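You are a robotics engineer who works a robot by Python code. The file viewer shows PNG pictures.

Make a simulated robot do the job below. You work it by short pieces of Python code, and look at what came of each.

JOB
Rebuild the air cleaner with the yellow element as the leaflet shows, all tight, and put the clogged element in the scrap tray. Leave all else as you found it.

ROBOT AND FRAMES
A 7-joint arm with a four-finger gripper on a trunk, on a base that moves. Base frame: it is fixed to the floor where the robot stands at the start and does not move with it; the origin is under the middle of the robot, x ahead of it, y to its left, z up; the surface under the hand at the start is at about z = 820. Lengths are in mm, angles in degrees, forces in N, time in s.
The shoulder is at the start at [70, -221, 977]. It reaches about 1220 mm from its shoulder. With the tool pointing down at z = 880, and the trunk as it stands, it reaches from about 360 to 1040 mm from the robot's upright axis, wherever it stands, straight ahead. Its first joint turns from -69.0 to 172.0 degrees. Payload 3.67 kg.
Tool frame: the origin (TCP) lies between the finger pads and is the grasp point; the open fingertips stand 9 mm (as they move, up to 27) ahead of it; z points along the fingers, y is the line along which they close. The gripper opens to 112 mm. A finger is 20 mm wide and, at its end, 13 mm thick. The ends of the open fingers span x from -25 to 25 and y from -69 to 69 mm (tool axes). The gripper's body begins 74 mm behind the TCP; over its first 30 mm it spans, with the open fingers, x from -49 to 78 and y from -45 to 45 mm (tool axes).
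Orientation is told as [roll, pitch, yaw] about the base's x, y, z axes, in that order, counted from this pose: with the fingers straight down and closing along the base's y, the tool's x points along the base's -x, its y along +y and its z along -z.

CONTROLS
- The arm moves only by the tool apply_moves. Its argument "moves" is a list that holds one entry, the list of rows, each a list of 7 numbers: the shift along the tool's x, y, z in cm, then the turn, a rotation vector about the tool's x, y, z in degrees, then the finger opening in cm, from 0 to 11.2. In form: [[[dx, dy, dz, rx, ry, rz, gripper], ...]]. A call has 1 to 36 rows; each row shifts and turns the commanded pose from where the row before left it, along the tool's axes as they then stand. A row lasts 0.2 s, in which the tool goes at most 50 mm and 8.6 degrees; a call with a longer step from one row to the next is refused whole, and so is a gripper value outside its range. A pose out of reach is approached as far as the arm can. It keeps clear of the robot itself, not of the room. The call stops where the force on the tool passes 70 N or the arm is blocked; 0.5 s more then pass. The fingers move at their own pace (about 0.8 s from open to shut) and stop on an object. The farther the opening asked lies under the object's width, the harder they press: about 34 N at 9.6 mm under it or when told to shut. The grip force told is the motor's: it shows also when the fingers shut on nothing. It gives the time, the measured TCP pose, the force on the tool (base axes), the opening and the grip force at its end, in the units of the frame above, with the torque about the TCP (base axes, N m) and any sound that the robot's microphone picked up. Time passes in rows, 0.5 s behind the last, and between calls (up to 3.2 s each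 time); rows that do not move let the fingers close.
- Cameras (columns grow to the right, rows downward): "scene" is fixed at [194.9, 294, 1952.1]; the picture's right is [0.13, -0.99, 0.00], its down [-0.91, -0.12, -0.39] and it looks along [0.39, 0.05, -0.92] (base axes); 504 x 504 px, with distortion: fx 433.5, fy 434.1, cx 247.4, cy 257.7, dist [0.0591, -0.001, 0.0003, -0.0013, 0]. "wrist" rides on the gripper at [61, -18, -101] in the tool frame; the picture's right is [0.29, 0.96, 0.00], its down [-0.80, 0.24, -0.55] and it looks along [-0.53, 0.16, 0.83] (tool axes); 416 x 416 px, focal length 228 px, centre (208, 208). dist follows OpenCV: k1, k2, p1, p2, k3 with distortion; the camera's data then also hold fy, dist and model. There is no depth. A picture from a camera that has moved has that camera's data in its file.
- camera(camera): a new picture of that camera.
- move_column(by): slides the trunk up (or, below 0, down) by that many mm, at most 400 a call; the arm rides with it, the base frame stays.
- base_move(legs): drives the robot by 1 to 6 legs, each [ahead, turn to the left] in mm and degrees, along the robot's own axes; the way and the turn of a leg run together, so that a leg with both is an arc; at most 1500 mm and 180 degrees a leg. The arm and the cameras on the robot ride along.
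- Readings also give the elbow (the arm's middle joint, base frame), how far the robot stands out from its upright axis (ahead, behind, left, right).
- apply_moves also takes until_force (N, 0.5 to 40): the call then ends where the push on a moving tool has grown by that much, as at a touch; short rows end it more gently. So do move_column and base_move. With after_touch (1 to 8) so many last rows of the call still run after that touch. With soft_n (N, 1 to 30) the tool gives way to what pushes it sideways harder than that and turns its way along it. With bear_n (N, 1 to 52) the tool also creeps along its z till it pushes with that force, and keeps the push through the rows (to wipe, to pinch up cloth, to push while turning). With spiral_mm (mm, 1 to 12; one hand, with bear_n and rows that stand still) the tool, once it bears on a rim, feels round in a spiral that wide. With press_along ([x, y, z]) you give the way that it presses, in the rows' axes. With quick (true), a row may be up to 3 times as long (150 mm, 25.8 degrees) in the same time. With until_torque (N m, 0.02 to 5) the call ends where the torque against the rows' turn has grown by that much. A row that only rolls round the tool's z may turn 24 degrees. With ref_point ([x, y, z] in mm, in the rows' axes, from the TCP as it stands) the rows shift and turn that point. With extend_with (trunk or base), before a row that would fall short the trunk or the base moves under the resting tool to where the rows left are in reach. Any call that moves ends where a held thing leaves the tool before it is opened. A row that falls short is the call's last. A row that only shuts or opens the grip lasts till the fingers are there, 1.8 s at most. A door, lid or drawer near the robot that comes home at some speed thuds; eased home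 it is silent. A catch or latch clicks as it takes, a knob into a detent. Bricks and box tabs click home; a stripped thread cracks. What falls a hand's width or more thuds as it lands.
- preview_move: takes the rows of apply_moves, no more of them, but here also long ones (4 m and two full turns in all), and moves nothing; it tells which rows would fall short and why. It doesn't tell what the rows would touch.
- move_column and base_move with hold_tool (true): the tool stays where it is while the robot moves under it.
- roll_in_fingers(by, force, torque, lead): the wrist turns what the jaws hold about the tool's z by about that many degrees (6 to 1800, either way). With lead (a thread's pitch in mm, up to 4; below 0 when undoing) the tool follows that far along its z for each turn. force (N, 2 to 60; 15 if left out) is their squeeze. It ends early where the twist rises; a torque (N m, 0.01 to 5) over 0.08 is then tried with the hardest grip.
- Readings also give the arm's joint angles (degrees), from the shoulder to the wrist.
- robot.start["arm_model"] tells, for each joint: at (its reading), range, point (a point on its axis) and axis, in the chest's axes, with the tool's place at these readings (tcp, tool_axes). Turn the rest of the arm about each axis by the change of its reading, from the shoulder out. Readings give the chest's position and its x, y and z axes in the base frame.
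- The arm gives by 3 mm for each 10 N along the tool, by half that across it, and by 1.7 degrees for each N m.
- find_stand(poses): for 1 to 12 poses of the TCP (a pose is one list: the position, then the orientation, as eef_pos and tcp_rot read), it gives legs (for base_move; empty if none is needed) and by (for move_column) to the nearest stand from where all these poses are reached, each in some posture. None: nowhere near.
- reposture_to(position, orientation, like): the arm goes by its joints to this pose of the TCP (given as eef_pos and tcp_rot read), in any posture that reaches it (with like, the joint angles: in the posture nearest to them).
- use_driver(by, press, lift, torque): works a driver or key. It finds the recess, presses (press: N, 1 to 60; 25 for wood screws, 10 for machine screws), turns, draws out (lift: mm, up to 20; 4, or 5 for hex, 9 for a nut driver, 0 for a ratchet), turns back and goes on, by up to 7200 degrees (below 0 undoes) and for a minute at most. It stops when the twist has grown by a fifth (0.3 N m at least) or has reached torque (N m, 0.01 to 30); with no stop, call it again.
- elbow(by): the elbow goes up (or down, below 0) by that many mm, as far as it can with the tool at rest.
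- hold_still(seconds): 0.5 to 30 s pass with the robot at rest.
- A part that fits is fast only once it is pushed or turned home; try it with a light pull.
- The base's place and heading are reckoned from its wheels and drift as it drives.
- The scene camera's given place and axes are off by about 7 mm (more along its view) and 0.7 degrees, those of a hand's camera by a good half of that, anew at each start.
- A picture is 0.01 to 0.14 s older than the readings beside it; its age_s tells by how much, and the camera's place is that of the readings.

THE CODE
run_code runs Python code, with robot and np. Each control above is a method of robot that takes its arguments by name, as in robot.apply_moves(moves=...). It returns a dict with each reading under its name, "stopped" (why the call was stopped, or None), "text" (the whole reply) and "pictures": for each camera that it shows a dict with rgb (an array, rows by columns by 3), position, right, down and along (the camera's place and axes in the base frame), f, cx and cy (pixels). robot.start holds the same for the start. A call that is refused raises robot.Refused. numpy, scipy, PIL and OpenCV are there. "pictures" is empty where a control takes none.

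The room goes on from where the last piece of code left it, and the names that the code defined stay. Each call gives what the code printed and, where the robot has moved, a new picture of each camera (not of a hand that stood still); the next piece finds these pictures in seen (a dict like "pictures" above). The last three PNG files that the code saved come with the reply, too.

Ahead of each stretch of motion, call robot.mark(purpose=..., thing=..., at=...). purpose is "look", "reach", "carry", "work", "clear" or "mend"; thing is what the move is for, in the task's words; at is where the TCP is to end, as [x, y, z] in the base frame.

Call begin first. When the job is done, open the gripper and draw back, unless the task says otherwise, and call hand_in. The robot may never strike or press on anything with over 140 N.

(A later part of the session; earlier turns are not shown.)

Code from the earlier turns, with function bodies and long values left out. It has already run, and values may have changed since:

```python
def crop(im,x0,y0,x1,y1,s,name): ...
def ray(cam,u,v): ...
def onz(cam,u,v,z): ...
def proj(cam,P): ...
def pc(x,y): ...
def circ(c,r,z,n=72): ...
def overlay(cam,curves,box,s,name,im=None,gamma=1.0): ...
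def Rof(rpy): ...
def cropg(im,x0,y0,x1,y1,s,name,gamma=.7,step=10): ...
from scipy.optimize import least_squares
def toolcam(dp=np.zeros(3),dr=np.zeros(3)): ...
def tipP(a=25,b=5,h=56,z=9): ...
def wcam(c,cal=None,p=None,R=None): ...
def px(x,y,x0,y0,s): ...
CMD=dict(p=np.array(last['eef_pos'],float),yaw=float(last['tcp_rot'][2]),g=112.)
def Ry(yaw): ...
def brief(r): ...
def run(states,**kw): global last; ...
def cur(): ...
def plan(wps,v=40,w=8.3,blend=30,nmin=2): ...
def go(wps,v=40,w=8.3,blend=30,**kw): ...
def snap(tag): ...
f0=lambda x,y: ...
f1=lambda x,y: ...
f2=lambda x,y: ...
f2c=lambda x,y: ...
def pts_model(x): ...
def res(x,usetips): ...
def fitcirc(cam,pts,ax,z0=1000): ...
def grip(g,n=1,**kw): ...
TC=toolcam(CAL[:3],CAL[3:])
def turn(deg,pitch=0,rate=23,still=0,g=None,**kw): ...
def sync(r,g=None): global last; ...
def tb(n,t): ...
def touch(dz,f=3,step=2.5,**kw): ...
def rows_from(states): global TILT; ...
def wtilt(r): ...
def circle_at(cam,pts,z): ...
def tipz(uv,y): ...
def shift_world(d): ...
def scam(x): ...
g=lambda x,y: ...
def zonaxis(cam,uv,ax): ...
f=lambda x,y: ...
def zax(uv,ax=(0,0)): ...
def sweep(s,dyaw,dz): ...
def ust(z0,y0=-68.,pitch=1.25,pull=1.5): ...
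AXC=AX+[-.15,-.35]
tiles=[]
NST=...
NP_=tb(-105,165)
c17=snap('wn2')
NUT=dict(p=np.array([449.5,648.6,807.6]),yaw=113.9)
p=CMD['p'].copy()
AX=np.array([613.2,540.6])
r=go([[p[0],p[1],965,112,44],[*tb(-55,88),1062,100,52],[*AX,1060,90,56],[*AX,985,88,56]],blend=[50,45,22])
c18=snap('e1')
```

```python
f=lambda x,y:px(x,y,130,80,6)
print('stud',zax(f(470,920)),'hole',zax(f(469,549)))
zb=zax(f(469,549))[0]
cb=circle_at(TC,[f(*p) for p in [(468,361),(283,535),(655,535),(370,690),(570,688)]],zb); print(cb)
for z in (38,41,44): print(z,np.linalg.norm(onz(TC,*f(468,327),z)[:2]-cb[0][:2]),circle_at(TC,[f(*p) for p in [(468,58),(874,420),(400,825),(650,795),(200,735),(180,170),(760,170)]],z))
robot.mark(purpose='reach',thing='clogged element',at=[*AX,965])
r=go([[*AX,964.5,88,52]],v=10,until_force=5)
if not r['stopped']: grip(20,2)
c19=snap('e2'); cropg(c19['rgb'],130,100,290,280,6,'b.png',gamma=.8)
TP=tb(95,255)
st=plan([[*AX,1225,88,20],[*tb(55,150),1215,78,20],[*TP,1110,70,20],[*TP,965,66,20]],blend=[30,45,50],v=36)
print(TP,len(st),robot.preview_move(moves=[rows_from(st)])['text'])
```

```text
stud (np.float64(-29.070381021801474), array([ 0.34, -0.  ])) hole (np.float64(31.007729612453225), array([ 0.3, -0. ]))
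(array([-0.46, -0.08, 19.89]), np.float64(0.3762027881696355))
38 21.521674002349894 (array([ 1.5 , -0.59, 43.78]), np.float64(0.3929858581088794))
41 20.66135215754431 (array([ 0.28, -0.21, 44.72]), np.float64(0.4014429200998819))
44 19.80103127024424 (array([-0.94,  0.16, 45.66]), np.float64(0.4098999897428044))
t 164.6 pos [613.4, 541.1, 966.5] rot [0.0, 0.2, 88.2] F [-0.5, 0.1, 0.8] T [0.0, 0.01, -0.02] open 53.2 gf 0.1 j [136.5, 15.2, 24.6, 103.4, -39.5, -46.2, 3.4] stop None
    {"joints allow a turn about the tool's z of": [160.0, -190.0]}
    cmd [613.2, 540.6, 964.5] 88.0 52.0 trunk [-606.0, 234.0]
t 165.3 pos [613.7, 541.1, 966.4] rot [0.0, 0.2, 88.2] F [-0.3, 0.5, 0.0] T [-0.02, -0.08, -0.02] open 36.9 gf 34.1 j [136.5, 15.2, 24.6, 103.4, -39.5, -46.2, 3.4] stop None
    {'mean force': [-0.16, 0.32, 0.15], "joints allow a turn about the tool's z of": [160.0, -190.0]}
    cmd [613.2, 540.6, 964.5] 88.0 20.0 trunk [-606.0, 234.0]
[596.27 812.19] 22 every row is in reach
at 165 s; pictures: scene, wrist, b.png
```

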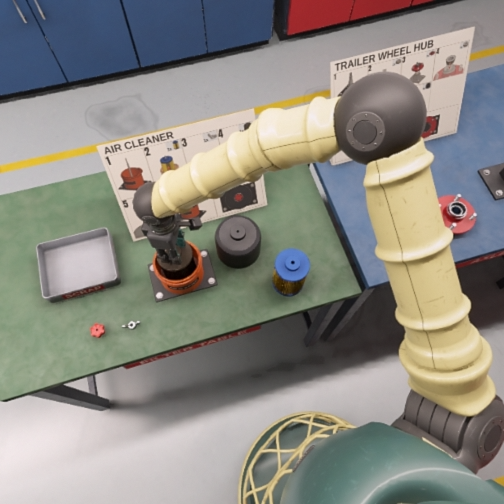

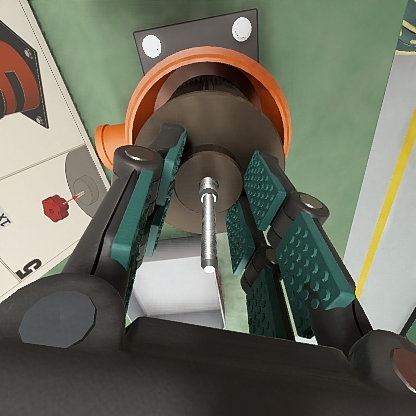

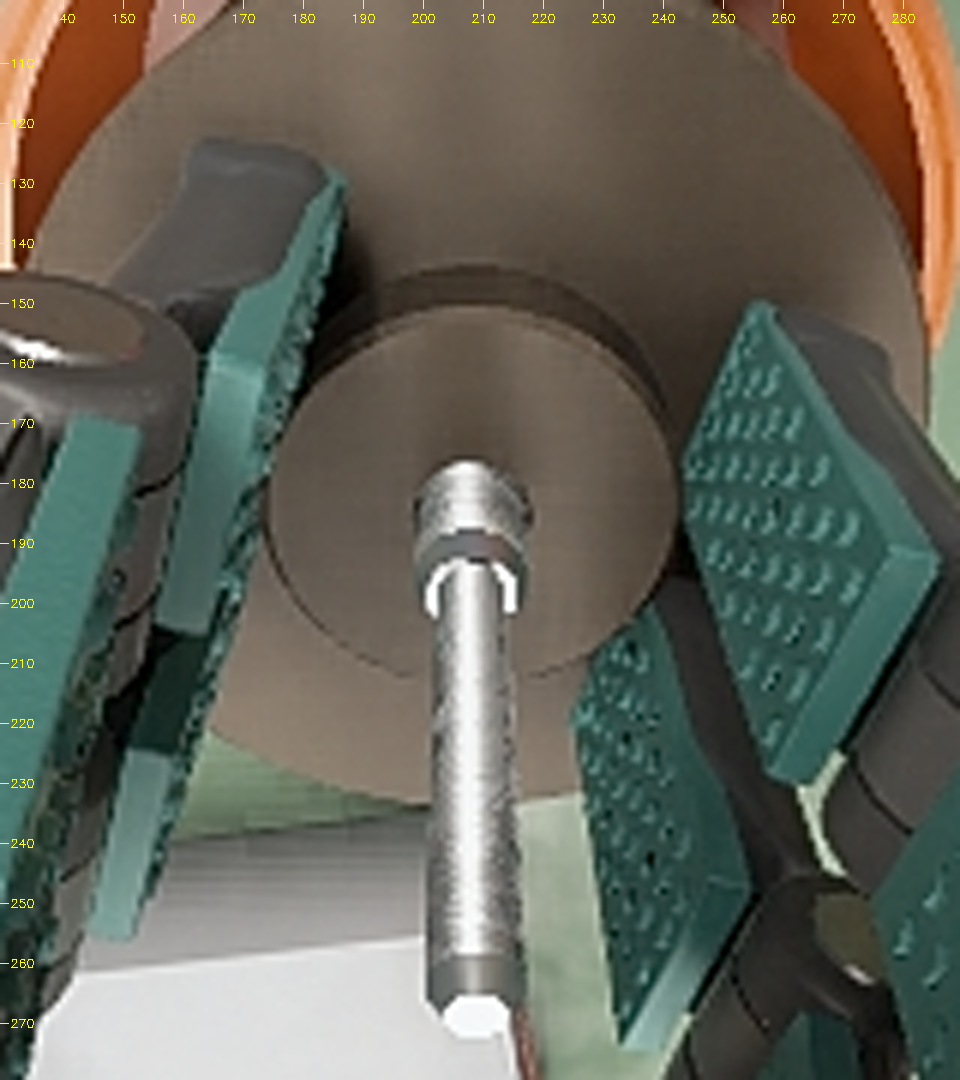

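```python
robot.mark(purpose='carry',thing='clogged element',at=[*TP,942])
s0=cur(); pre=[s0+np.array([0,0,d,0,0]) for d in (2,6,13,24,39,58,80,104,130,156,182)]
save=CMD['p'].copy(); CMD['p']=pre[-1][:3].copy()
st=plan([[*AX,1228,88,20],[*tb(55,150),1218,78,20],[*TP,1110,70,20],[*TP,962,66,20]],blend=[30,45,50],v=36); CMD['p']=save
r=run(pre+st)
c20=snap('e3')
if not r['stopped'] and r['opening']>34: r=touch(-34,3)
c21=snap('e4'); cropg(c21['rgb'],130,100,290,280,5,'b.png',gamma=.8); cropg(c21['scene'],20,180,260,350,5,'a.png',gamma=.8)
```

```text
t 172.0 pos [597.2, 812.1, 962.4] rot [0.0, 0.3, 66.3] F [-0.1, -0.3, -3.6] T [0.0, 0.0, 0.01] open 36.9 gf 33.4 j [116.4, -4.8, 28.3, 56.1, -25.5, -65.2, 15.4] stop None
    {"joints allow a turn about the tool's z of": [160.0, -200.0]}
    cmd [596.27, 812.19, 962.0] 66.0 20.0 trunk [-606.0, 234.0]
t 174.5 pos [597.4, 811.9, 944.5] rot [0.0, 0.3, 66.3] F [0.2, 0.4, -1.7] T [0.0, -0.03, 0.02] open 36.9 gf 33.9 j [115.4, -5.1, 27.8, 56.2, -25.5, -64.0, 15.5] stop stopped in row 10: the force on the tool changed by as much as was asked; the commanded pose now lies on the row's line, as far along as the tool got
    {"joints allow a turn about the tool's z of": [160.0, -200.0], 'stopped in row 10': "the force on the tool changed by as much as was asked; the commanded pose now lies on the row's line, as far along as the tool got"}
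    cmd [597.4, 811.9, 944.5] 66.3 20.0 trunk [-605.0, 235.0]
at 174 s; pictures: scene, wrist, b.png, a.png
```

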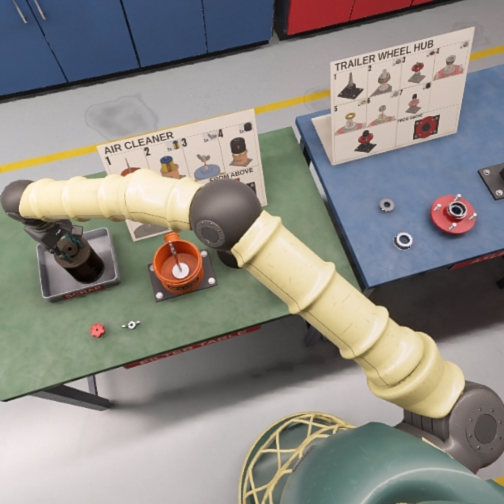

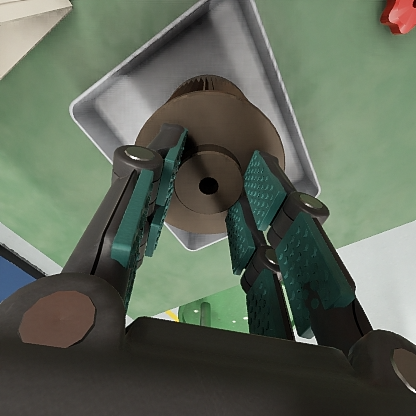

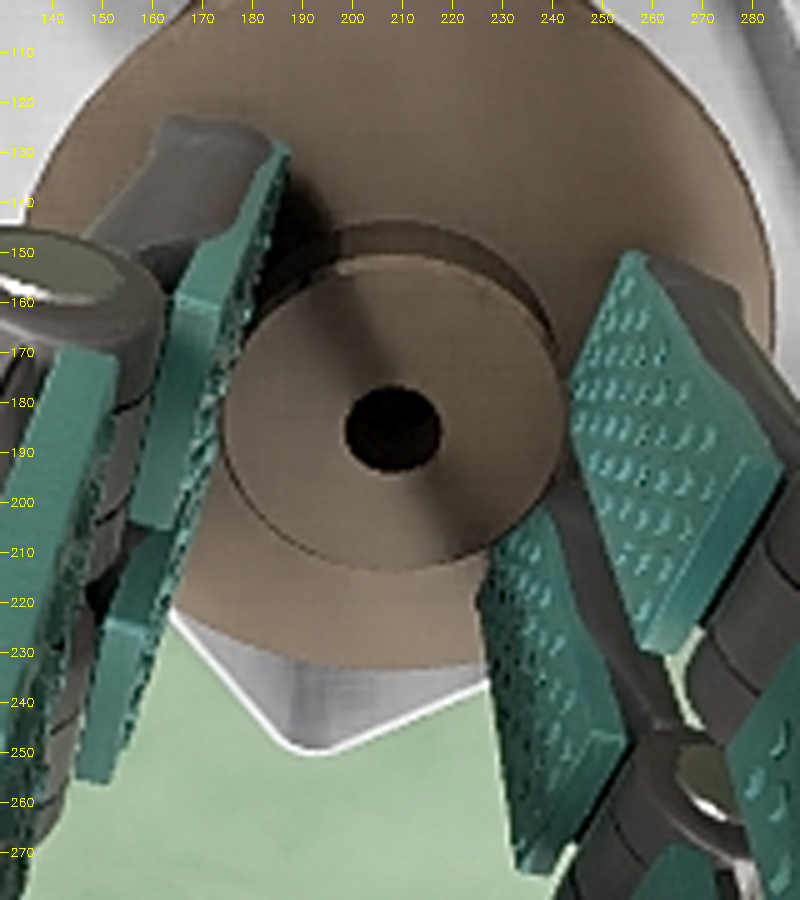

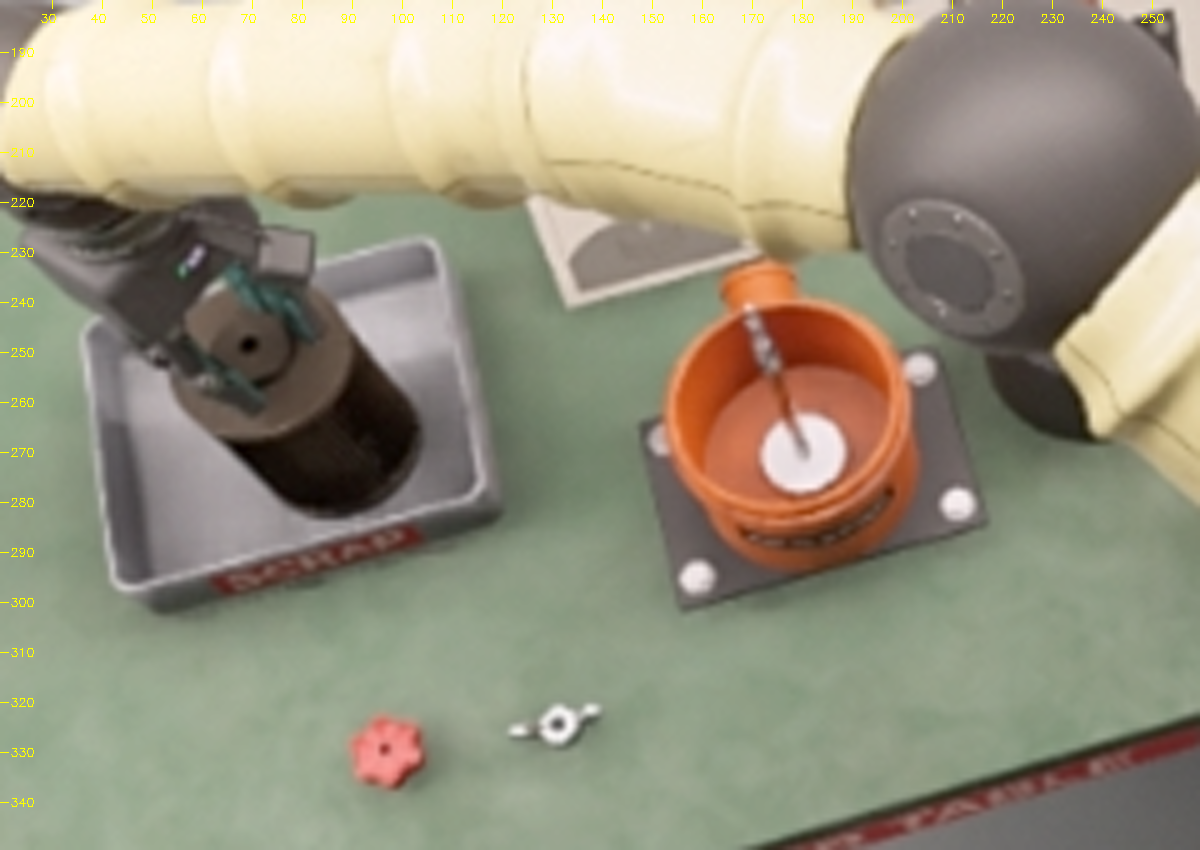

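```python
robot.mark(purpose='clear',thing='clogged element',at=[*TP,1000])
grip(56)
EP=np.array([634.3,236.5])
robot.mark(purpose='reach',thing='yellow element',at=[*EP,941])
p=CMD['p'].copy(); TILT=np.array([.12,0,0])
r=go([[p[0],p[1],1030,66,56],[605,680,1078,67,58],[622,420,1078,69,60],[*EP,1035,70,60],[*EP,968,70,60]],blend=[45,70,90,40],v=46)
c22=snap('n1'); cropg(c22['rgb'],130,80,290,250,6,'b.png',gamma=1)
```

```text
t 175.0 pos [597.0, 812.4, 945.7] rot [0.0, 0.3, 66.3] F [0.1, 0.0, -0.4] T [-0.02, 0.0, 0.01] open 55.8 gf 0.1 j [115.4, -5.1, 27.8, 56.0, -25.5, -64.1, 15.5] stop None
    {'mean force': [-0.07, -0.09, -0.39], "joints allow a turn about the tool's z of": [160.0, -200.0]}
    cmd [597.4, 811.9, 944.5] 66.3 56.0 trunk [-605.0, 235.0]
t 179.1 pos [634.0, 236.3, 967.5] rot [-0.1, 0.1, 70.0] F [0.7, 0.1, 0.4] T [0.02, 0.01, -0.02] open 58.6 gf 0.1 j [160.4, 26.9, -2.3, 134.6, -49.7, -32.9, 15.5] stop None
    {"joints allow a turn about the tool's z of": [230.0, -210.0]}
    cmd [634.3, 236.5, 968.0] 70.0 60.0 trunk [-605.0, 235.0]
at 179 s; pictures: scene, wrist, b.png
```

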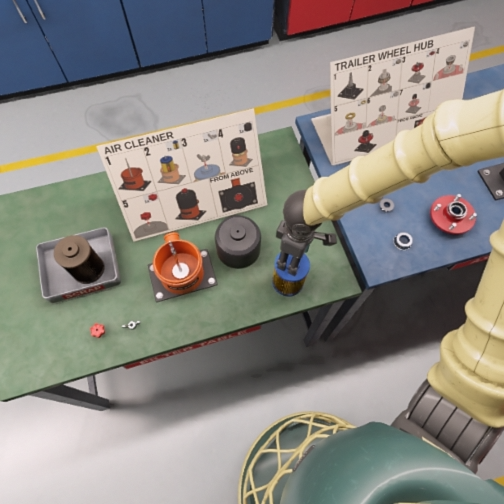

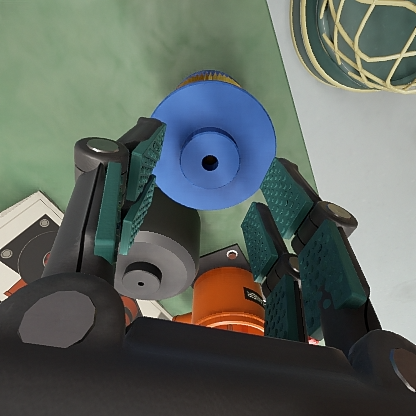

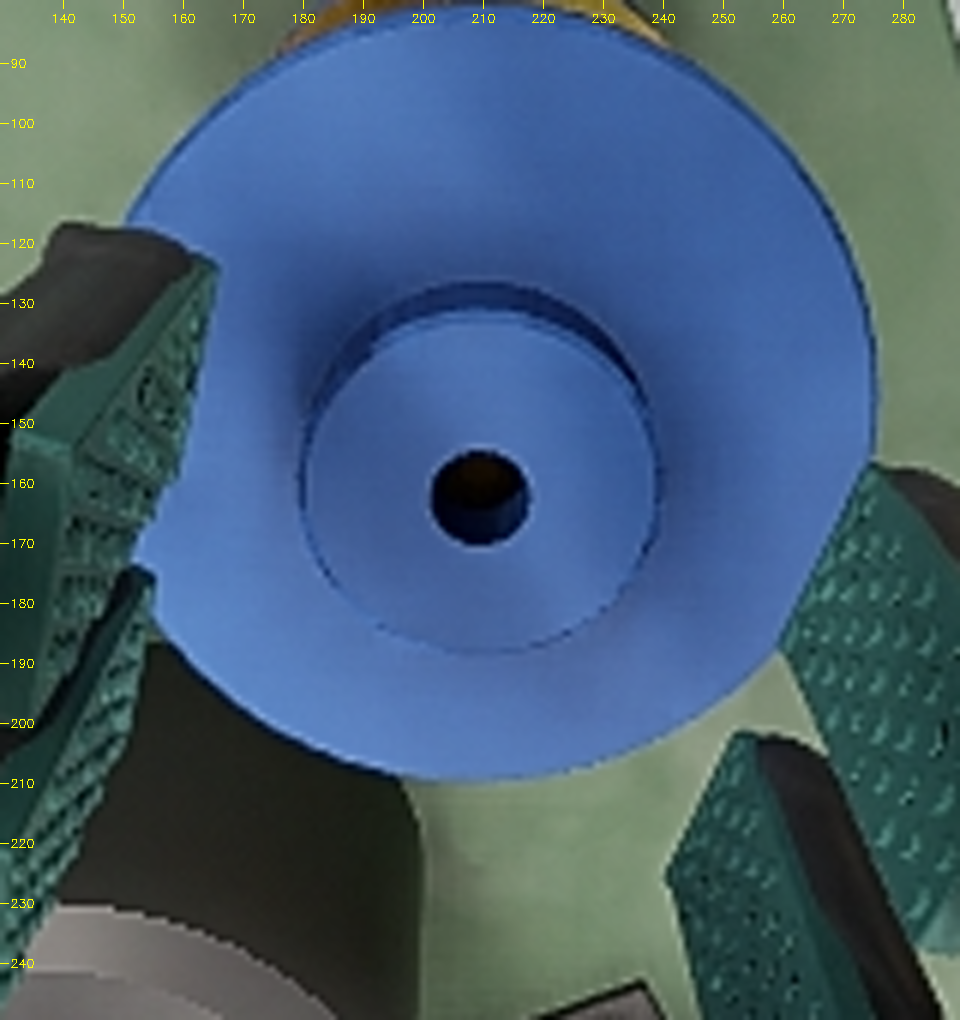

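```python
bp=[f(*p) for p in [(482,310),(298,490),(662,490),(480,654),(350,600),(610,602)]]
cp=[f(*p) for p in [(500,20),(877,380),(480,781),(700,725),(250,715),(135,210),(800,185)]]
for z in (33,35,37,39): print(z,circle_at(TC,bp,z)[0],onz(TC,*f(480,498),z),circle_at(TC,cp,z+12)[0])
```

```text
33 [ 5.34 -0.57 18.9 ] [ 4.94 -0.51 33.  ] [ 4.11 -0.22 43.78]
35 [ 4.56 -0.31 19.18] [ 4.14 -0.25 35.  ] [ 3.37  0.03 44.37]
37 [ 3.77 -0.05 19.46] [ 3.35  0.02 37.  ] [ 2.63  0.27 44.97]
39 [ 2.98  0.21 19.74] [ 2.55  0.28 39.  ] [ 1.89  0.52 45.57]
at 179 s; pictures: none, as the robot has not moved
```

```python
EP=CMD['p'][:2]+shift_world([2.8,.25])
robot.mark(purpose='reach',thing='yellow element',at=[*EP,941])
r=go([[*EP,955,70,56],[*EP,941,70,54]],v=10,blend=5,until_force=5)
if not r['stopped']: grip(20,2)
c23=snap('n2'); cropg(c23['rgb'],130,100,290,280,5,'b.png',gamma=.8)
st=plan([[*EP,1130,72,20],[626,370,1222,79,20],[*AX,1222,88,20],[*AX,1186,88,20]],blend=[70,60,18],v=36)
print(len(st),robot.preview_move(moves=[rows_from(st)])['text'])
```

```text
t 180.6 pos [631.0, 234.6, 942.2] rot [-0.1, 0.0, 70.0] F [-0.1, -0.5, -0.5] T [-0.03, 0.02, 0.03] open 56.2 gf 0.1 j [157.4, 25.5, -3.5, 135.1, -51.5, -28.6, 16.7] stop None
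    {"joints allow a turn about the tool's z of": [240.0, -210.0]}
    cmd [633.11, 233.95, 941.0] 70.0 54.0 trunk [-605.0, 235.0]
t 181.6 pos [631.3, 234.7, 941.8] rot [-0.1, 0.0, 70.0] F [-1.0, -0.3, -0.1] T [0.01, -0.01, 0.03] open 37.7 gf 34.3 j [157.3, 25.5, -3.6, 135.1, -51.5, -28.6, 16.7] stop None
    {'mean force': [-0.54, 0.15, -0.08], "joints allow a turn about the tool's z of": [240.0, -210.0]}
    cmd [633.11, 233.95, 941.0] 70.0 20.0 trunk [-605.0, 235.0]
17 every row is in reach
at 182 s; pictures: scene, wrist, b.png
```

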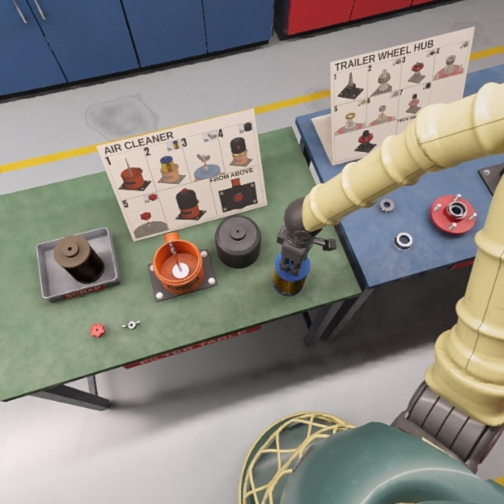

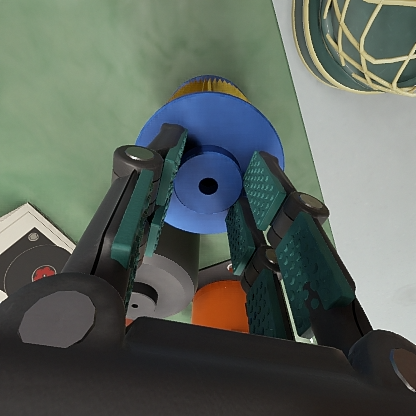

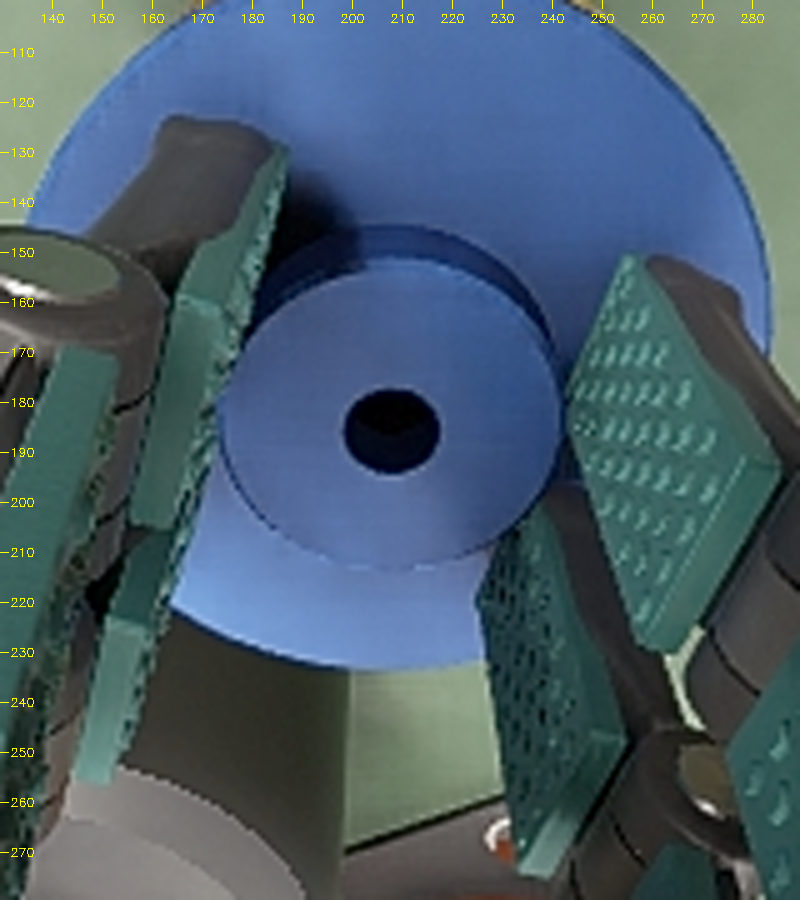

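```python
robot.mark(purpose='carry',thing='yellow element',at=[*AX,966])
r=run(st); c24=snap('n3'); cropg(c24['rgb'],130,20,290,240,5,'b.png',gamma=.8); cropg(c24['scene'],110,150,250,310,6,'a.png',gamma=.8); print(wtilt(r))
```

```text
t 186.4 pos [613.4, 539.3, 1186.6] rot [0.0, -0.3, 88.0] F [1.1, -0.4, -2.1] T [-0.01, 0.03, 0.01] open 37.7 gf 33.6 j [157.0, -10.8, -0.6, 96.5, 11.9, -60.6, -37.3] stop None
    {"joints allow a turn about the tool's z of": [10.0, -190.0]}
    cmd [613.2, 540.6, 1186.0] 88.0 20.0 trunk [-605.0, 235.0]
[ 0.3  -0.01 -0.  ]
at 186 s; pictures: scene, wrist, b.png, a.png
```

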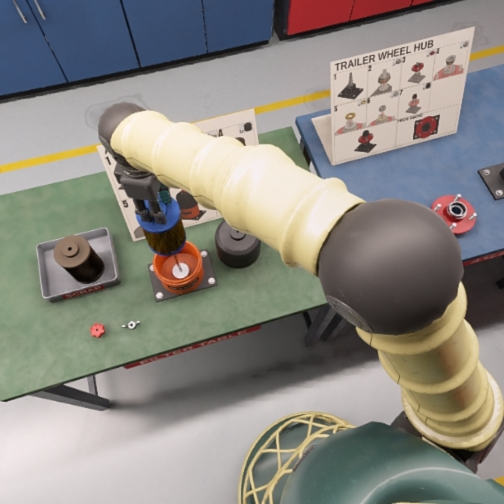

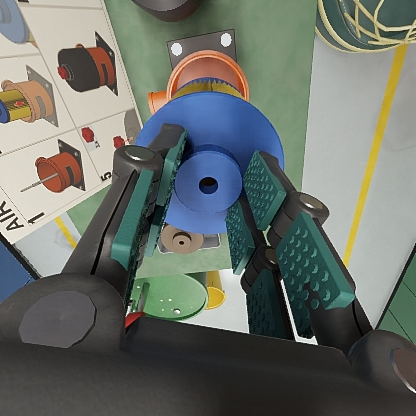

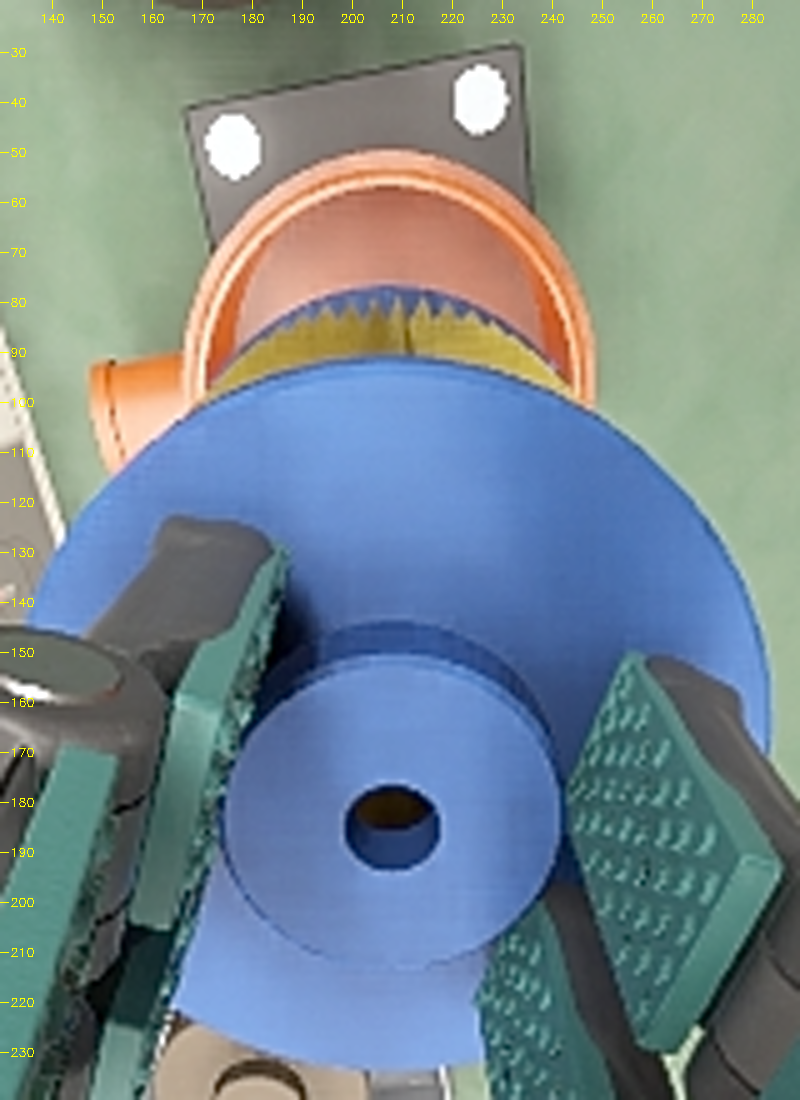

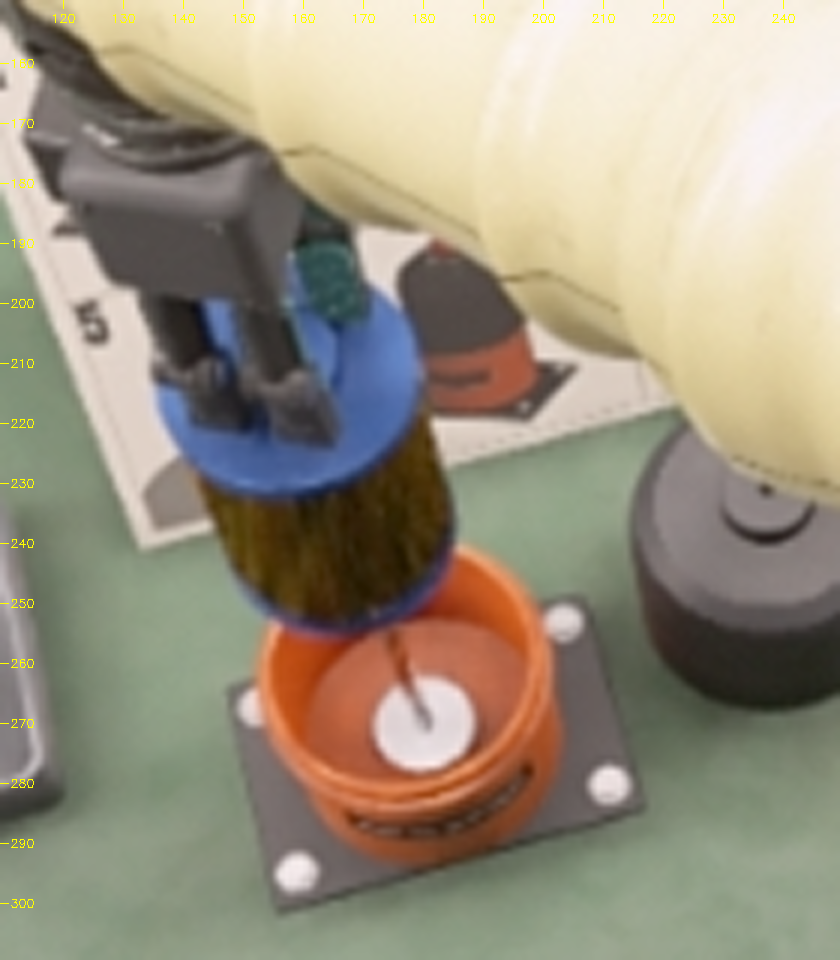

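```python
robot.mark(purpose='carry',thing='yellow element',at=[*AX,966])
A=AX+[0.2,.6]
r=run([np.array([*A,z,88,20]) for z in (1180,1173,1166,1156,1140,1120,1100,1082,1068,1058,1052)])
if not r['stopped'] and abs(r['wrist_force'][2]+2.3)<2.5: r=touch(-60,4,step=4.5)
c25=snap('n4'); cropg(c25['rgb'],120,30,300,260,5,'b.png',gamma=.8); print(wtilt(r))
```

```text
t 189.0 pos [612.4, 540.0, 1051.7] rot [0.0, -0.2, 88.0] F [-0.4, 0.4, -2.8] T [-0.02, 0.04, 0.04] open 37.7 gf 33.9 j [149.0, -11.1, 0.3, 102.3, 13.0, -46.9, -38.1] stop None
    {"joints allow a turn about the tool's z of": [10.0, -190.0]}
    cmd [613.4, 541.2, 1052.0] 88.0 20.0 trunk [-605.0, 235.0]
t 192.2 pos [611.0, 540.9, 993.5] rot [0.0, -0.3, 88.0] F [-0.2, 0.3, -1.9] T [0.03, 0.03, 0.03] open 37.7 gf 33.9 j [144.6, -10.8, 0.7, 103.4, 12.9, -41.2, -38.1] stop None
    {"joints allow a turn about the tool's z of": [10.0, -190.0]}
    cmd [613.4, 541.2, 992.0] 88.0 20.0 trunk [-605.0, 235.0]
[ 0.3  -0.01 -0.  ]
at 192 s; pictures: scene, wrist, b.png
```

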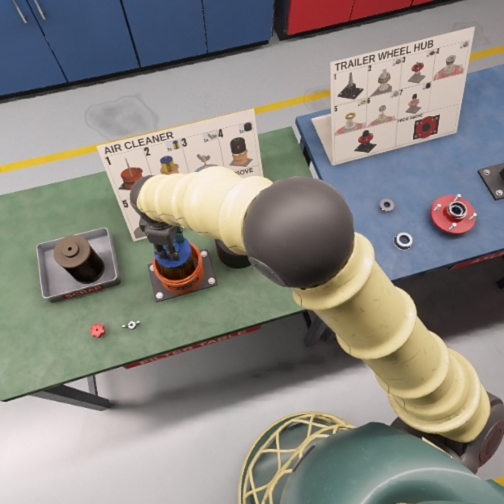

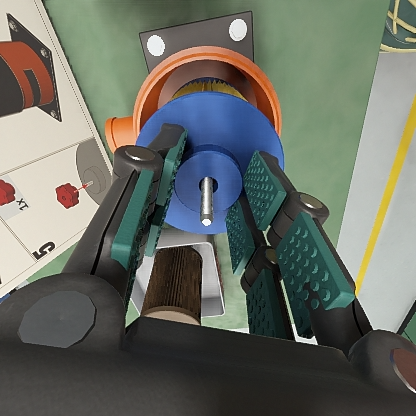

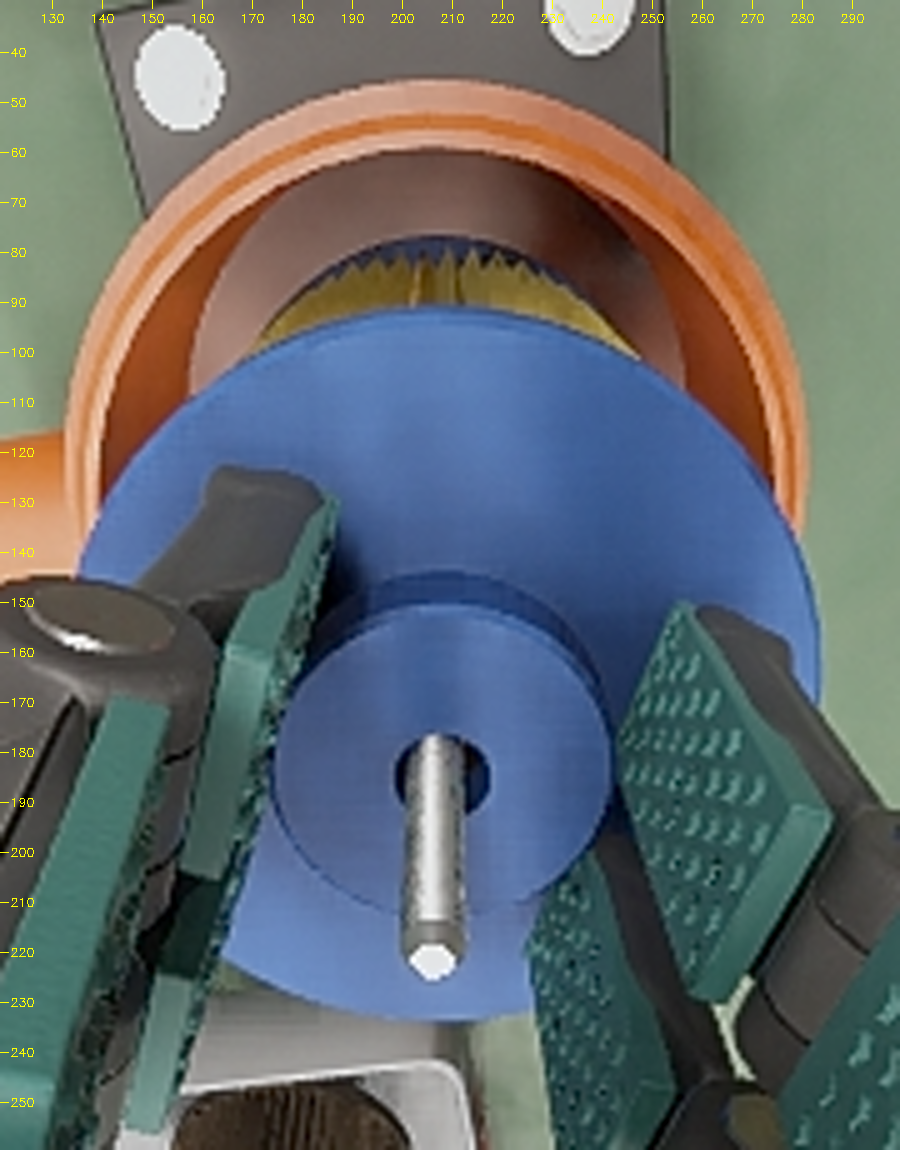

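```python
d=onz(TC,*px(432,961,120,30,5),993-1015.5); print(d)
A=CMD['p'][:2]+shift_world(np.clip(d[:2],-1,1)); z0=CMD['p'][2]
r=run([np.array([*A,z0-dz,88,20]) for dz in np.arange(2,33,2.5)],until_force=8)
c26=snap('n5'); cropg(c26['rgb'],130,100,290,280,6,'b.png',gamma=.8)
```

```text
[  0.42  -1.14 -22.5 ]
t 195.3 pos [613.8, 541.1, 967.3] rot [-0.1, -0.3, 88.0] F [-0.7, 0.4, -1.2] T [0.01, -0.02, 0.0] open 37.7 gf 33.4 j [142.5, -10.6, 0.8, 103.5, 12.8, -38.9, -38.0] stop stopped in row 13: the force on the tool changed by as much as was asked; the commanded pose now lies on the row's line, as far along as the tool got
    {"joints allow a turn about the tool's z of": [20.0, -190.0], 'stopped in row 13': "the force on the tool changed by as much as was asked; the commanded pose now lies on the row's line, as far along as the tool got"}
    cmd [613.8, 541.1, 967.3] 88.0 20.0 trunk [-605.0, 235.0]
at 195 s; pictures: scene, wrist, b.png
```

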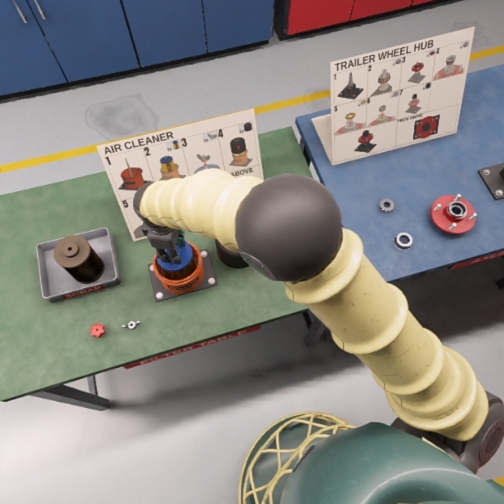

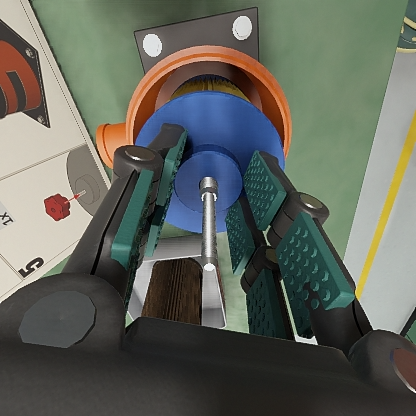

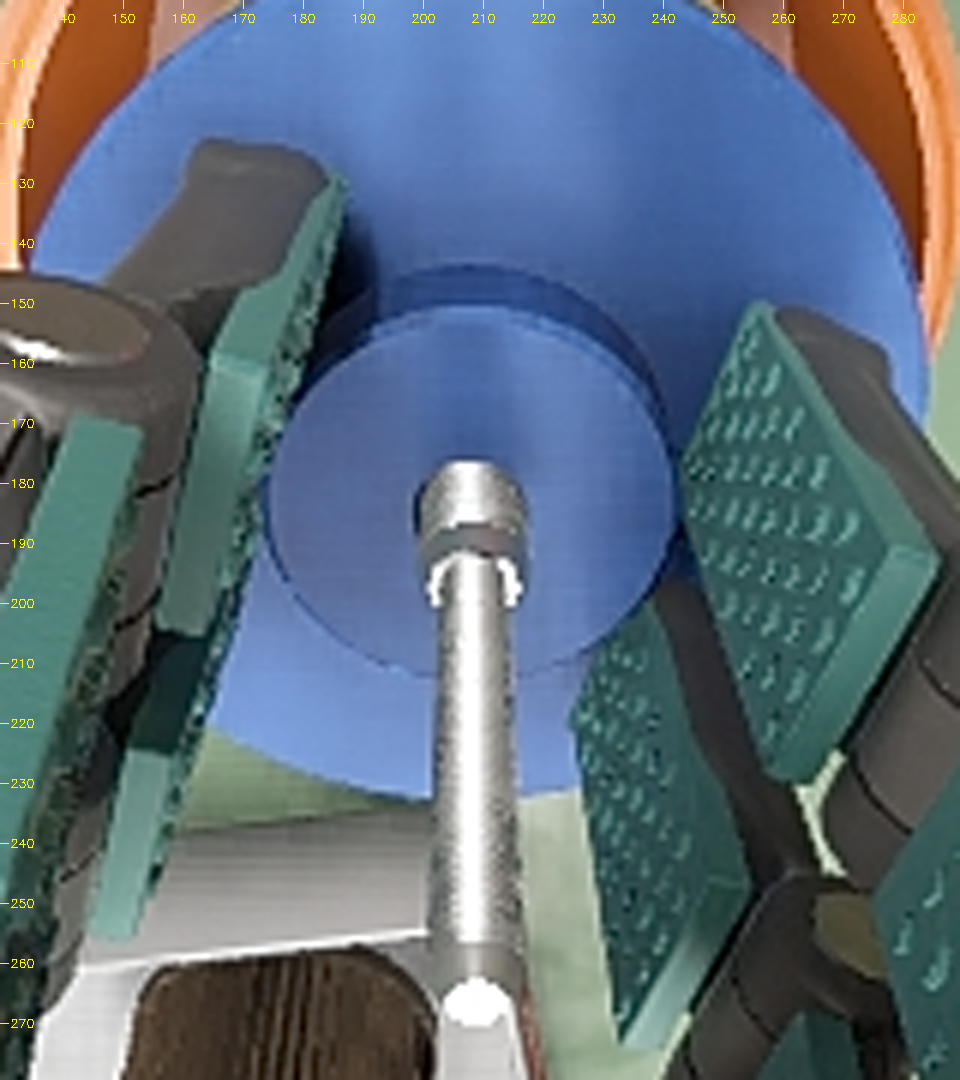

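```python
from scipy.ndimage import map_coordinates
def rim_pts(im,z=76.,r0=56,r1=68,angs=np.r_[np.arange(-95,-52,4),np.arange(15,75,4),np.arange(-45,10,4)]):
    sig=(im[...,0].astype(float)-im[...,1]); out=[]
    for a in np.radians(angs):
        rr=np.linspace(r0,r1,121); P=np.stack([rr*np.cos(a),rr*np.sin(a),np.full_like(rr,z)],1); uv=proj(TC,P)
        v=map_coordinates(sig,[uv[:,1],uv[:,0]],order=1); lo=v[-10:].mean()
        if lo>25: out.append([np.nan,np.nan]); continue
        i=np.nonzero(v>lo+30)[0]; 
        if len(i)==0: out.append([np.nan,np.nan]); continue
        i=i[-1]; hi=v[max(0,i-18):i-8].mean(); j=np.nonzero(v>(lo+hi)/2)[0][-1]; out.append(P[j,:2])
    return np.array(out)
for c in (c19,c26):
    P=rim_pts(c['rgb']); P=P[~np.isnan(P[:,0])]
    s=least_squares(lambda x:np.linalg.norm(P-x[:2],axis=1)-x[2],[0,0,60],loss='soft_l1',f_scale=.3); print(len(P),s.x,np.std(s.fun))
```

```text
38 [ 0.72 -0.6  64.8 ] 0.07256356150146143
38 [ 1.65 -0.42 64.47] 0.07148372367911564
at 195 s; pictures: none, as the robot has not moved
```

```python
robot.mark(purpose='work',thing='yellow element',at=[*AX,965])
s0=cur(); s0[:2]+=shift_world([.6,.15])
r=run([s0+np.array([0,0,d,0,0]) for d in (-1.5,-3,-4.5,-5.5,-5.5,-5.5)])
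c27=snap('n6')
def rimfit(c,**kw):
    P=rim_pts(c['rgb'],**kw); P=P[~np.isnan(P[:,0])]
    s=least_squares(lambda x:np.linalg.norm(P-x[:2],axis=1)-x[2],[0,0,60],loss='soft_l1',f_scale=.3); print(len(P),s.x,np.std(s.fun))
rimfit(c27); crop(np.hstack([c['rgb'][135:280,165:250] for c in (c19,c26,c27)]),0,0,255,145,5,'b.png')
```

```text
t 196.6 pos [613.7, 541.0, 967.2] rot [0.0, -0.4, 87.9] F [-0.6, 2.5, 11.6] T [0.02, 0.0, 0.01] open 37.2 gf 34.0 j [142.4, -10.5, 0.8, 103.6, 12.8, -38.7, -38.0] stop None
    {'mean force': [-1.43, 1.34, 11.45], "joints allow a turn about the tool's z of": [20.0, -190.0]}
    cmd [613.63, 540.51, 961.8] 88.0 20.0 trunk [-605.0, 235.0]
38 [ 1.77 -0.44 64.55] 0.07107916566049925
at 197 s; pictures: scene, wrist, b.png
```

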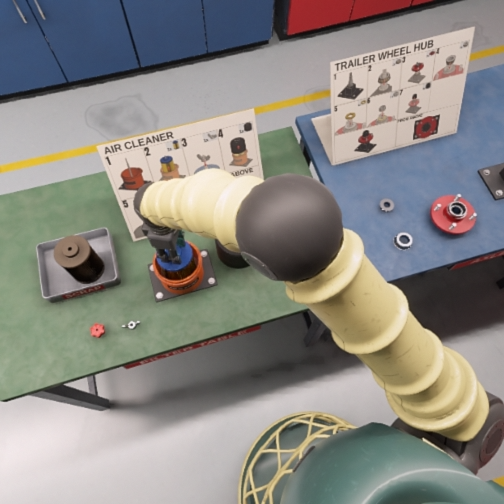

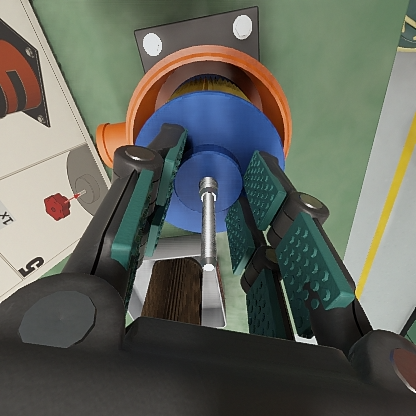

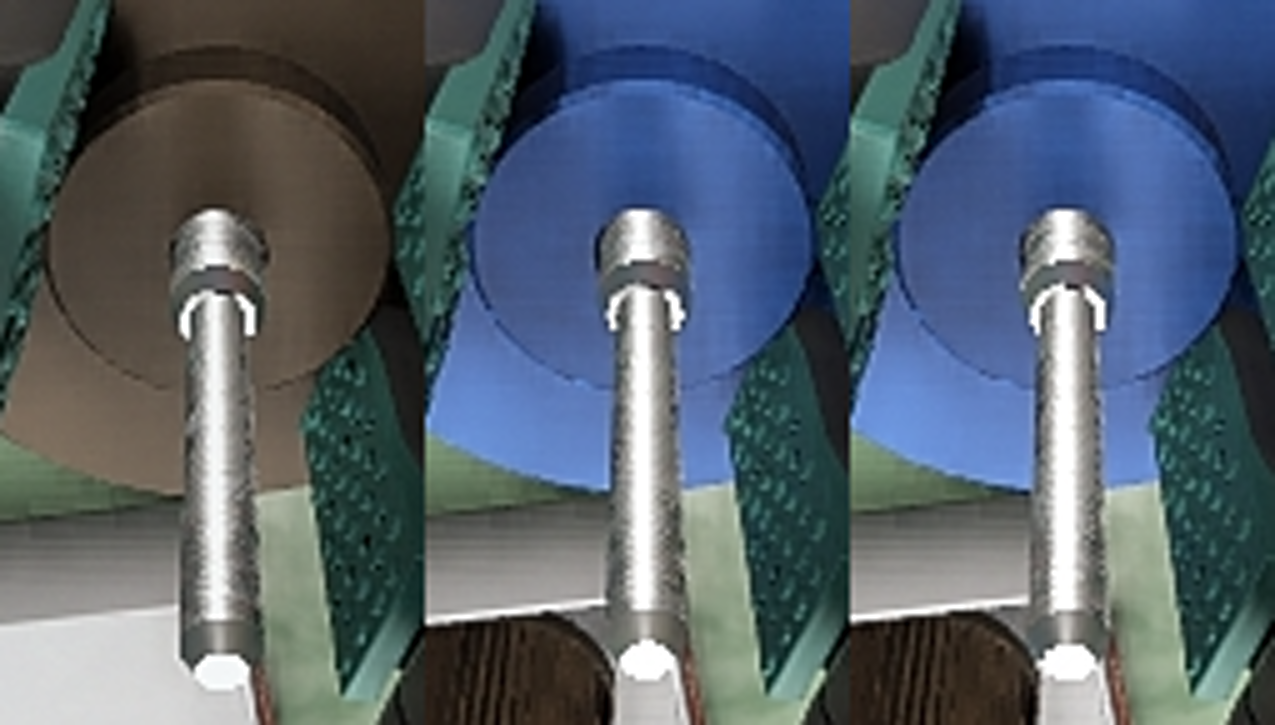

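```python
robot.mark(purpose='clear',thing='yellow element',at=[*AX,1060])
s0=cur(); s1=s0+np.array([0,0,4.5,0,0]); s2=s1.copy(); s2[4]=54
run([s1,s2])
robot.mark(purpose='reach',thing='wing nut',at=list(NUT['p']))
TILT=np.array([-.15,0,0]); p=CMD['p'].copy(); N2=NUT['p'][:2]
r=go([[p[0],p[1],1066,90,50],[*tb(-55,88),1066,100,44],[*N2,960,111,38],[*N2,832,112,38]],blend=[22,45,50])
c28=snap('m1'); cropg(c28['rgb'],150,100,270,240,7,'b.png',gamma=.9); print(wtilt(r))
```

```text
t 197.4 pos [612.7, 539.5, 966.6] rot [0.1, 0.0, 88.0] F [0.2, -0.5, -0.3] T [0.0, 0.0, 0.0] open 54.0 gf 0.0 j [142.4, -10.6, 0.8, 103.7, 12.7, -38.7, -37.9] stop None
    {"joints allow a turn about the tool's z of": [20.0, -190.0]}
    cmd [613.63, 540.51, 966.3] 88.0 54.0 trunk [-605.0, 235.0]
t 200.7 pos [448.8, 647.8, 833.9] rot [0.0, 0.0, 111.7] F [-0.3, 0.5, 0.5] T [-0.01, 0.02, -0.03] open 37.6 gf 0.0 j [129.1, -14.9, 17.9, 96.3, -9.1, -31.7, -28.4] stop None
    {"joints allow a turn about the tool's z of": [20.0, -180.0]}
    cmd [449.5, 648.6, 832.0] 112.0 38.0 trunk [-605.0, 235.0]
[0. 0. 0.]
at 201 s; pictures: scene, wrist, b.png
```

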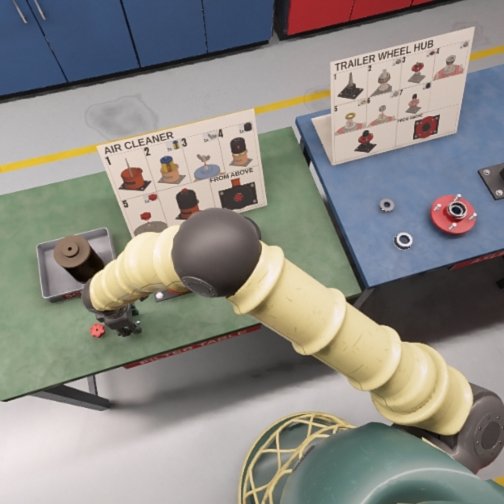

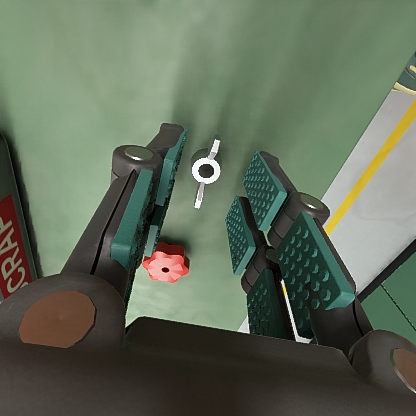

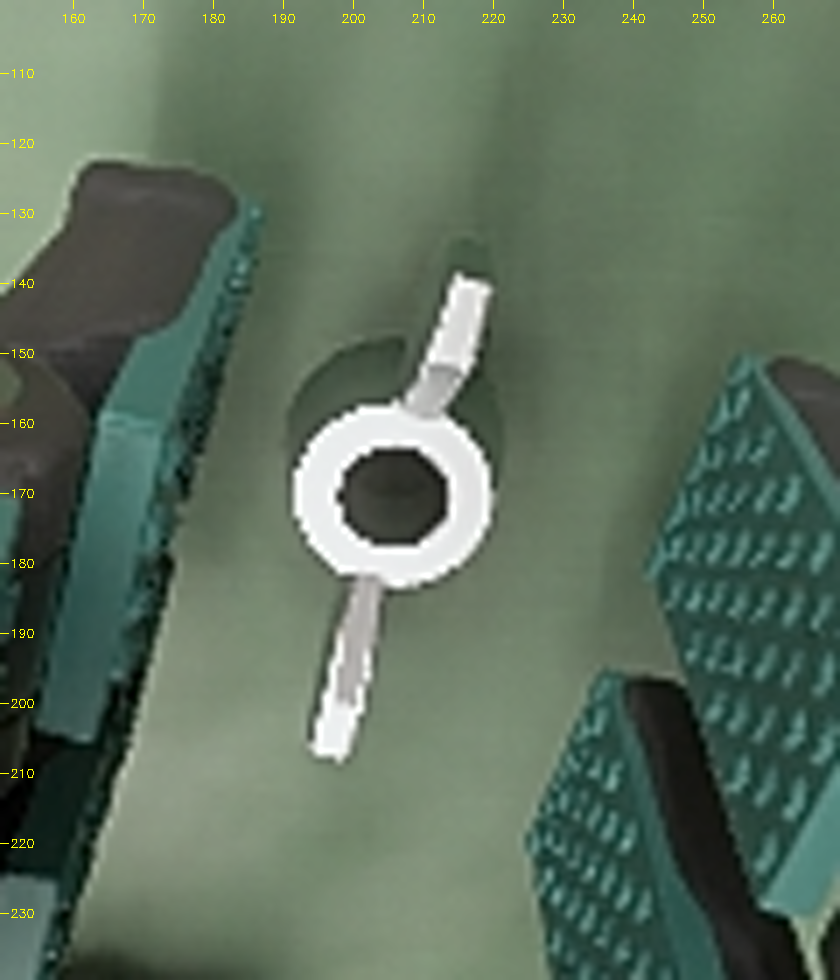

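```python
f=lambda x,y:px(x,y,150,100,7)
zh=zax(px(412,541,150,110,7))[0]
d=onz(TC,*f(393,496),zh+25.8); print(zh,d,onz(TC,*f(474,275),27),onz(TC,*f(327,760),27))
q=CMD['p'][:2]+shift_world(d[:2])
r=go([[*q,818,112,36],[*q,806.6,112,34]],v=10,blend=4,until_force=4)
if not r['stopped']:
    r=grip(0,2); c29=snap('m2'); cropg(c29['rgb'],150,110,270,250,7,'a.png',gamma=.9)
    if 14<r['opening']<19:
        robot.mark(purpose='carry',thing='wing nut',at=[*AX,981])
        r=go([[*q,965,112,0],[*tb(-55,88),1078,112,0],[*AX,1078,112,0],[*AX,1046,112,0]],blend=[50,45,16],v=34)
        c30=snap('m3'); cropg(c30['rgb'],130,40,290,250,5,'b.png',gamma=.9); print(wtilt(r))
```

```text
10.34571704735588 [-2.27 -0.9  36.15] [22.17 -1.36 27.  ] [-26.71  -0.16  27.  ]
t 202.2 pos [449.7, 649.0, 808.2] rot [0.0, -0.1, 111.7] F [0.1, -0.9, -0.6] T [0.0, -0.01, 0.01] open 34.6 gf 0.0 j [126.6, -15.6, 17.1, 95.2, -9.4, -30.2, -28.2] stop None
    {"joints allow a turn about the tool's z of": [20.0, -180.0]}
    cmd [449.48, 651.04, 806.6] 112.0 34.0 trunk [-605.0, 235.0]
t 203.6 pos [449.6, 648.9, 807.3] rot [0.0, 0.0, 111.7] F [0.0, 1.2, 2.3] T [-0.02, 0.02, 0.0] open 17.0 gf 33.5 j [126.6, -15.7, 17.1, 95.3, -9.4, -30.2, -28.1] stop None
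    {'mean force': [0.01, -0.42, 1.09], "joints allow a turn about the tool's z of": [20.0, -180.0]}
    cmd [449.48, 651.04, 806.6] 112.0 0.0 trunk [-605.0, 235.0]
t 207.0 pos [612.7, 541.5, 1044.9] rot [0.0, -0.1, 111.7] F [0.2, 0.0, 0.8] T [0.01, -0.03, -0.01] open 17.0 gf 33.7 j [146.6, 3.8, 13.6, 102.3, -14.6, -46.5, -39.3] stop None
    {"joints allow a turn about the tool's z of": [80.0, -170.0]}
    cmd [613.2, 540.6, 1046.0] 112.0 0.0 trunk [-605.0, 235.0]
[ 0.09  0.04 -0.  ]
at 207 s; pictures: scene, wrist, a.png, b.png
```

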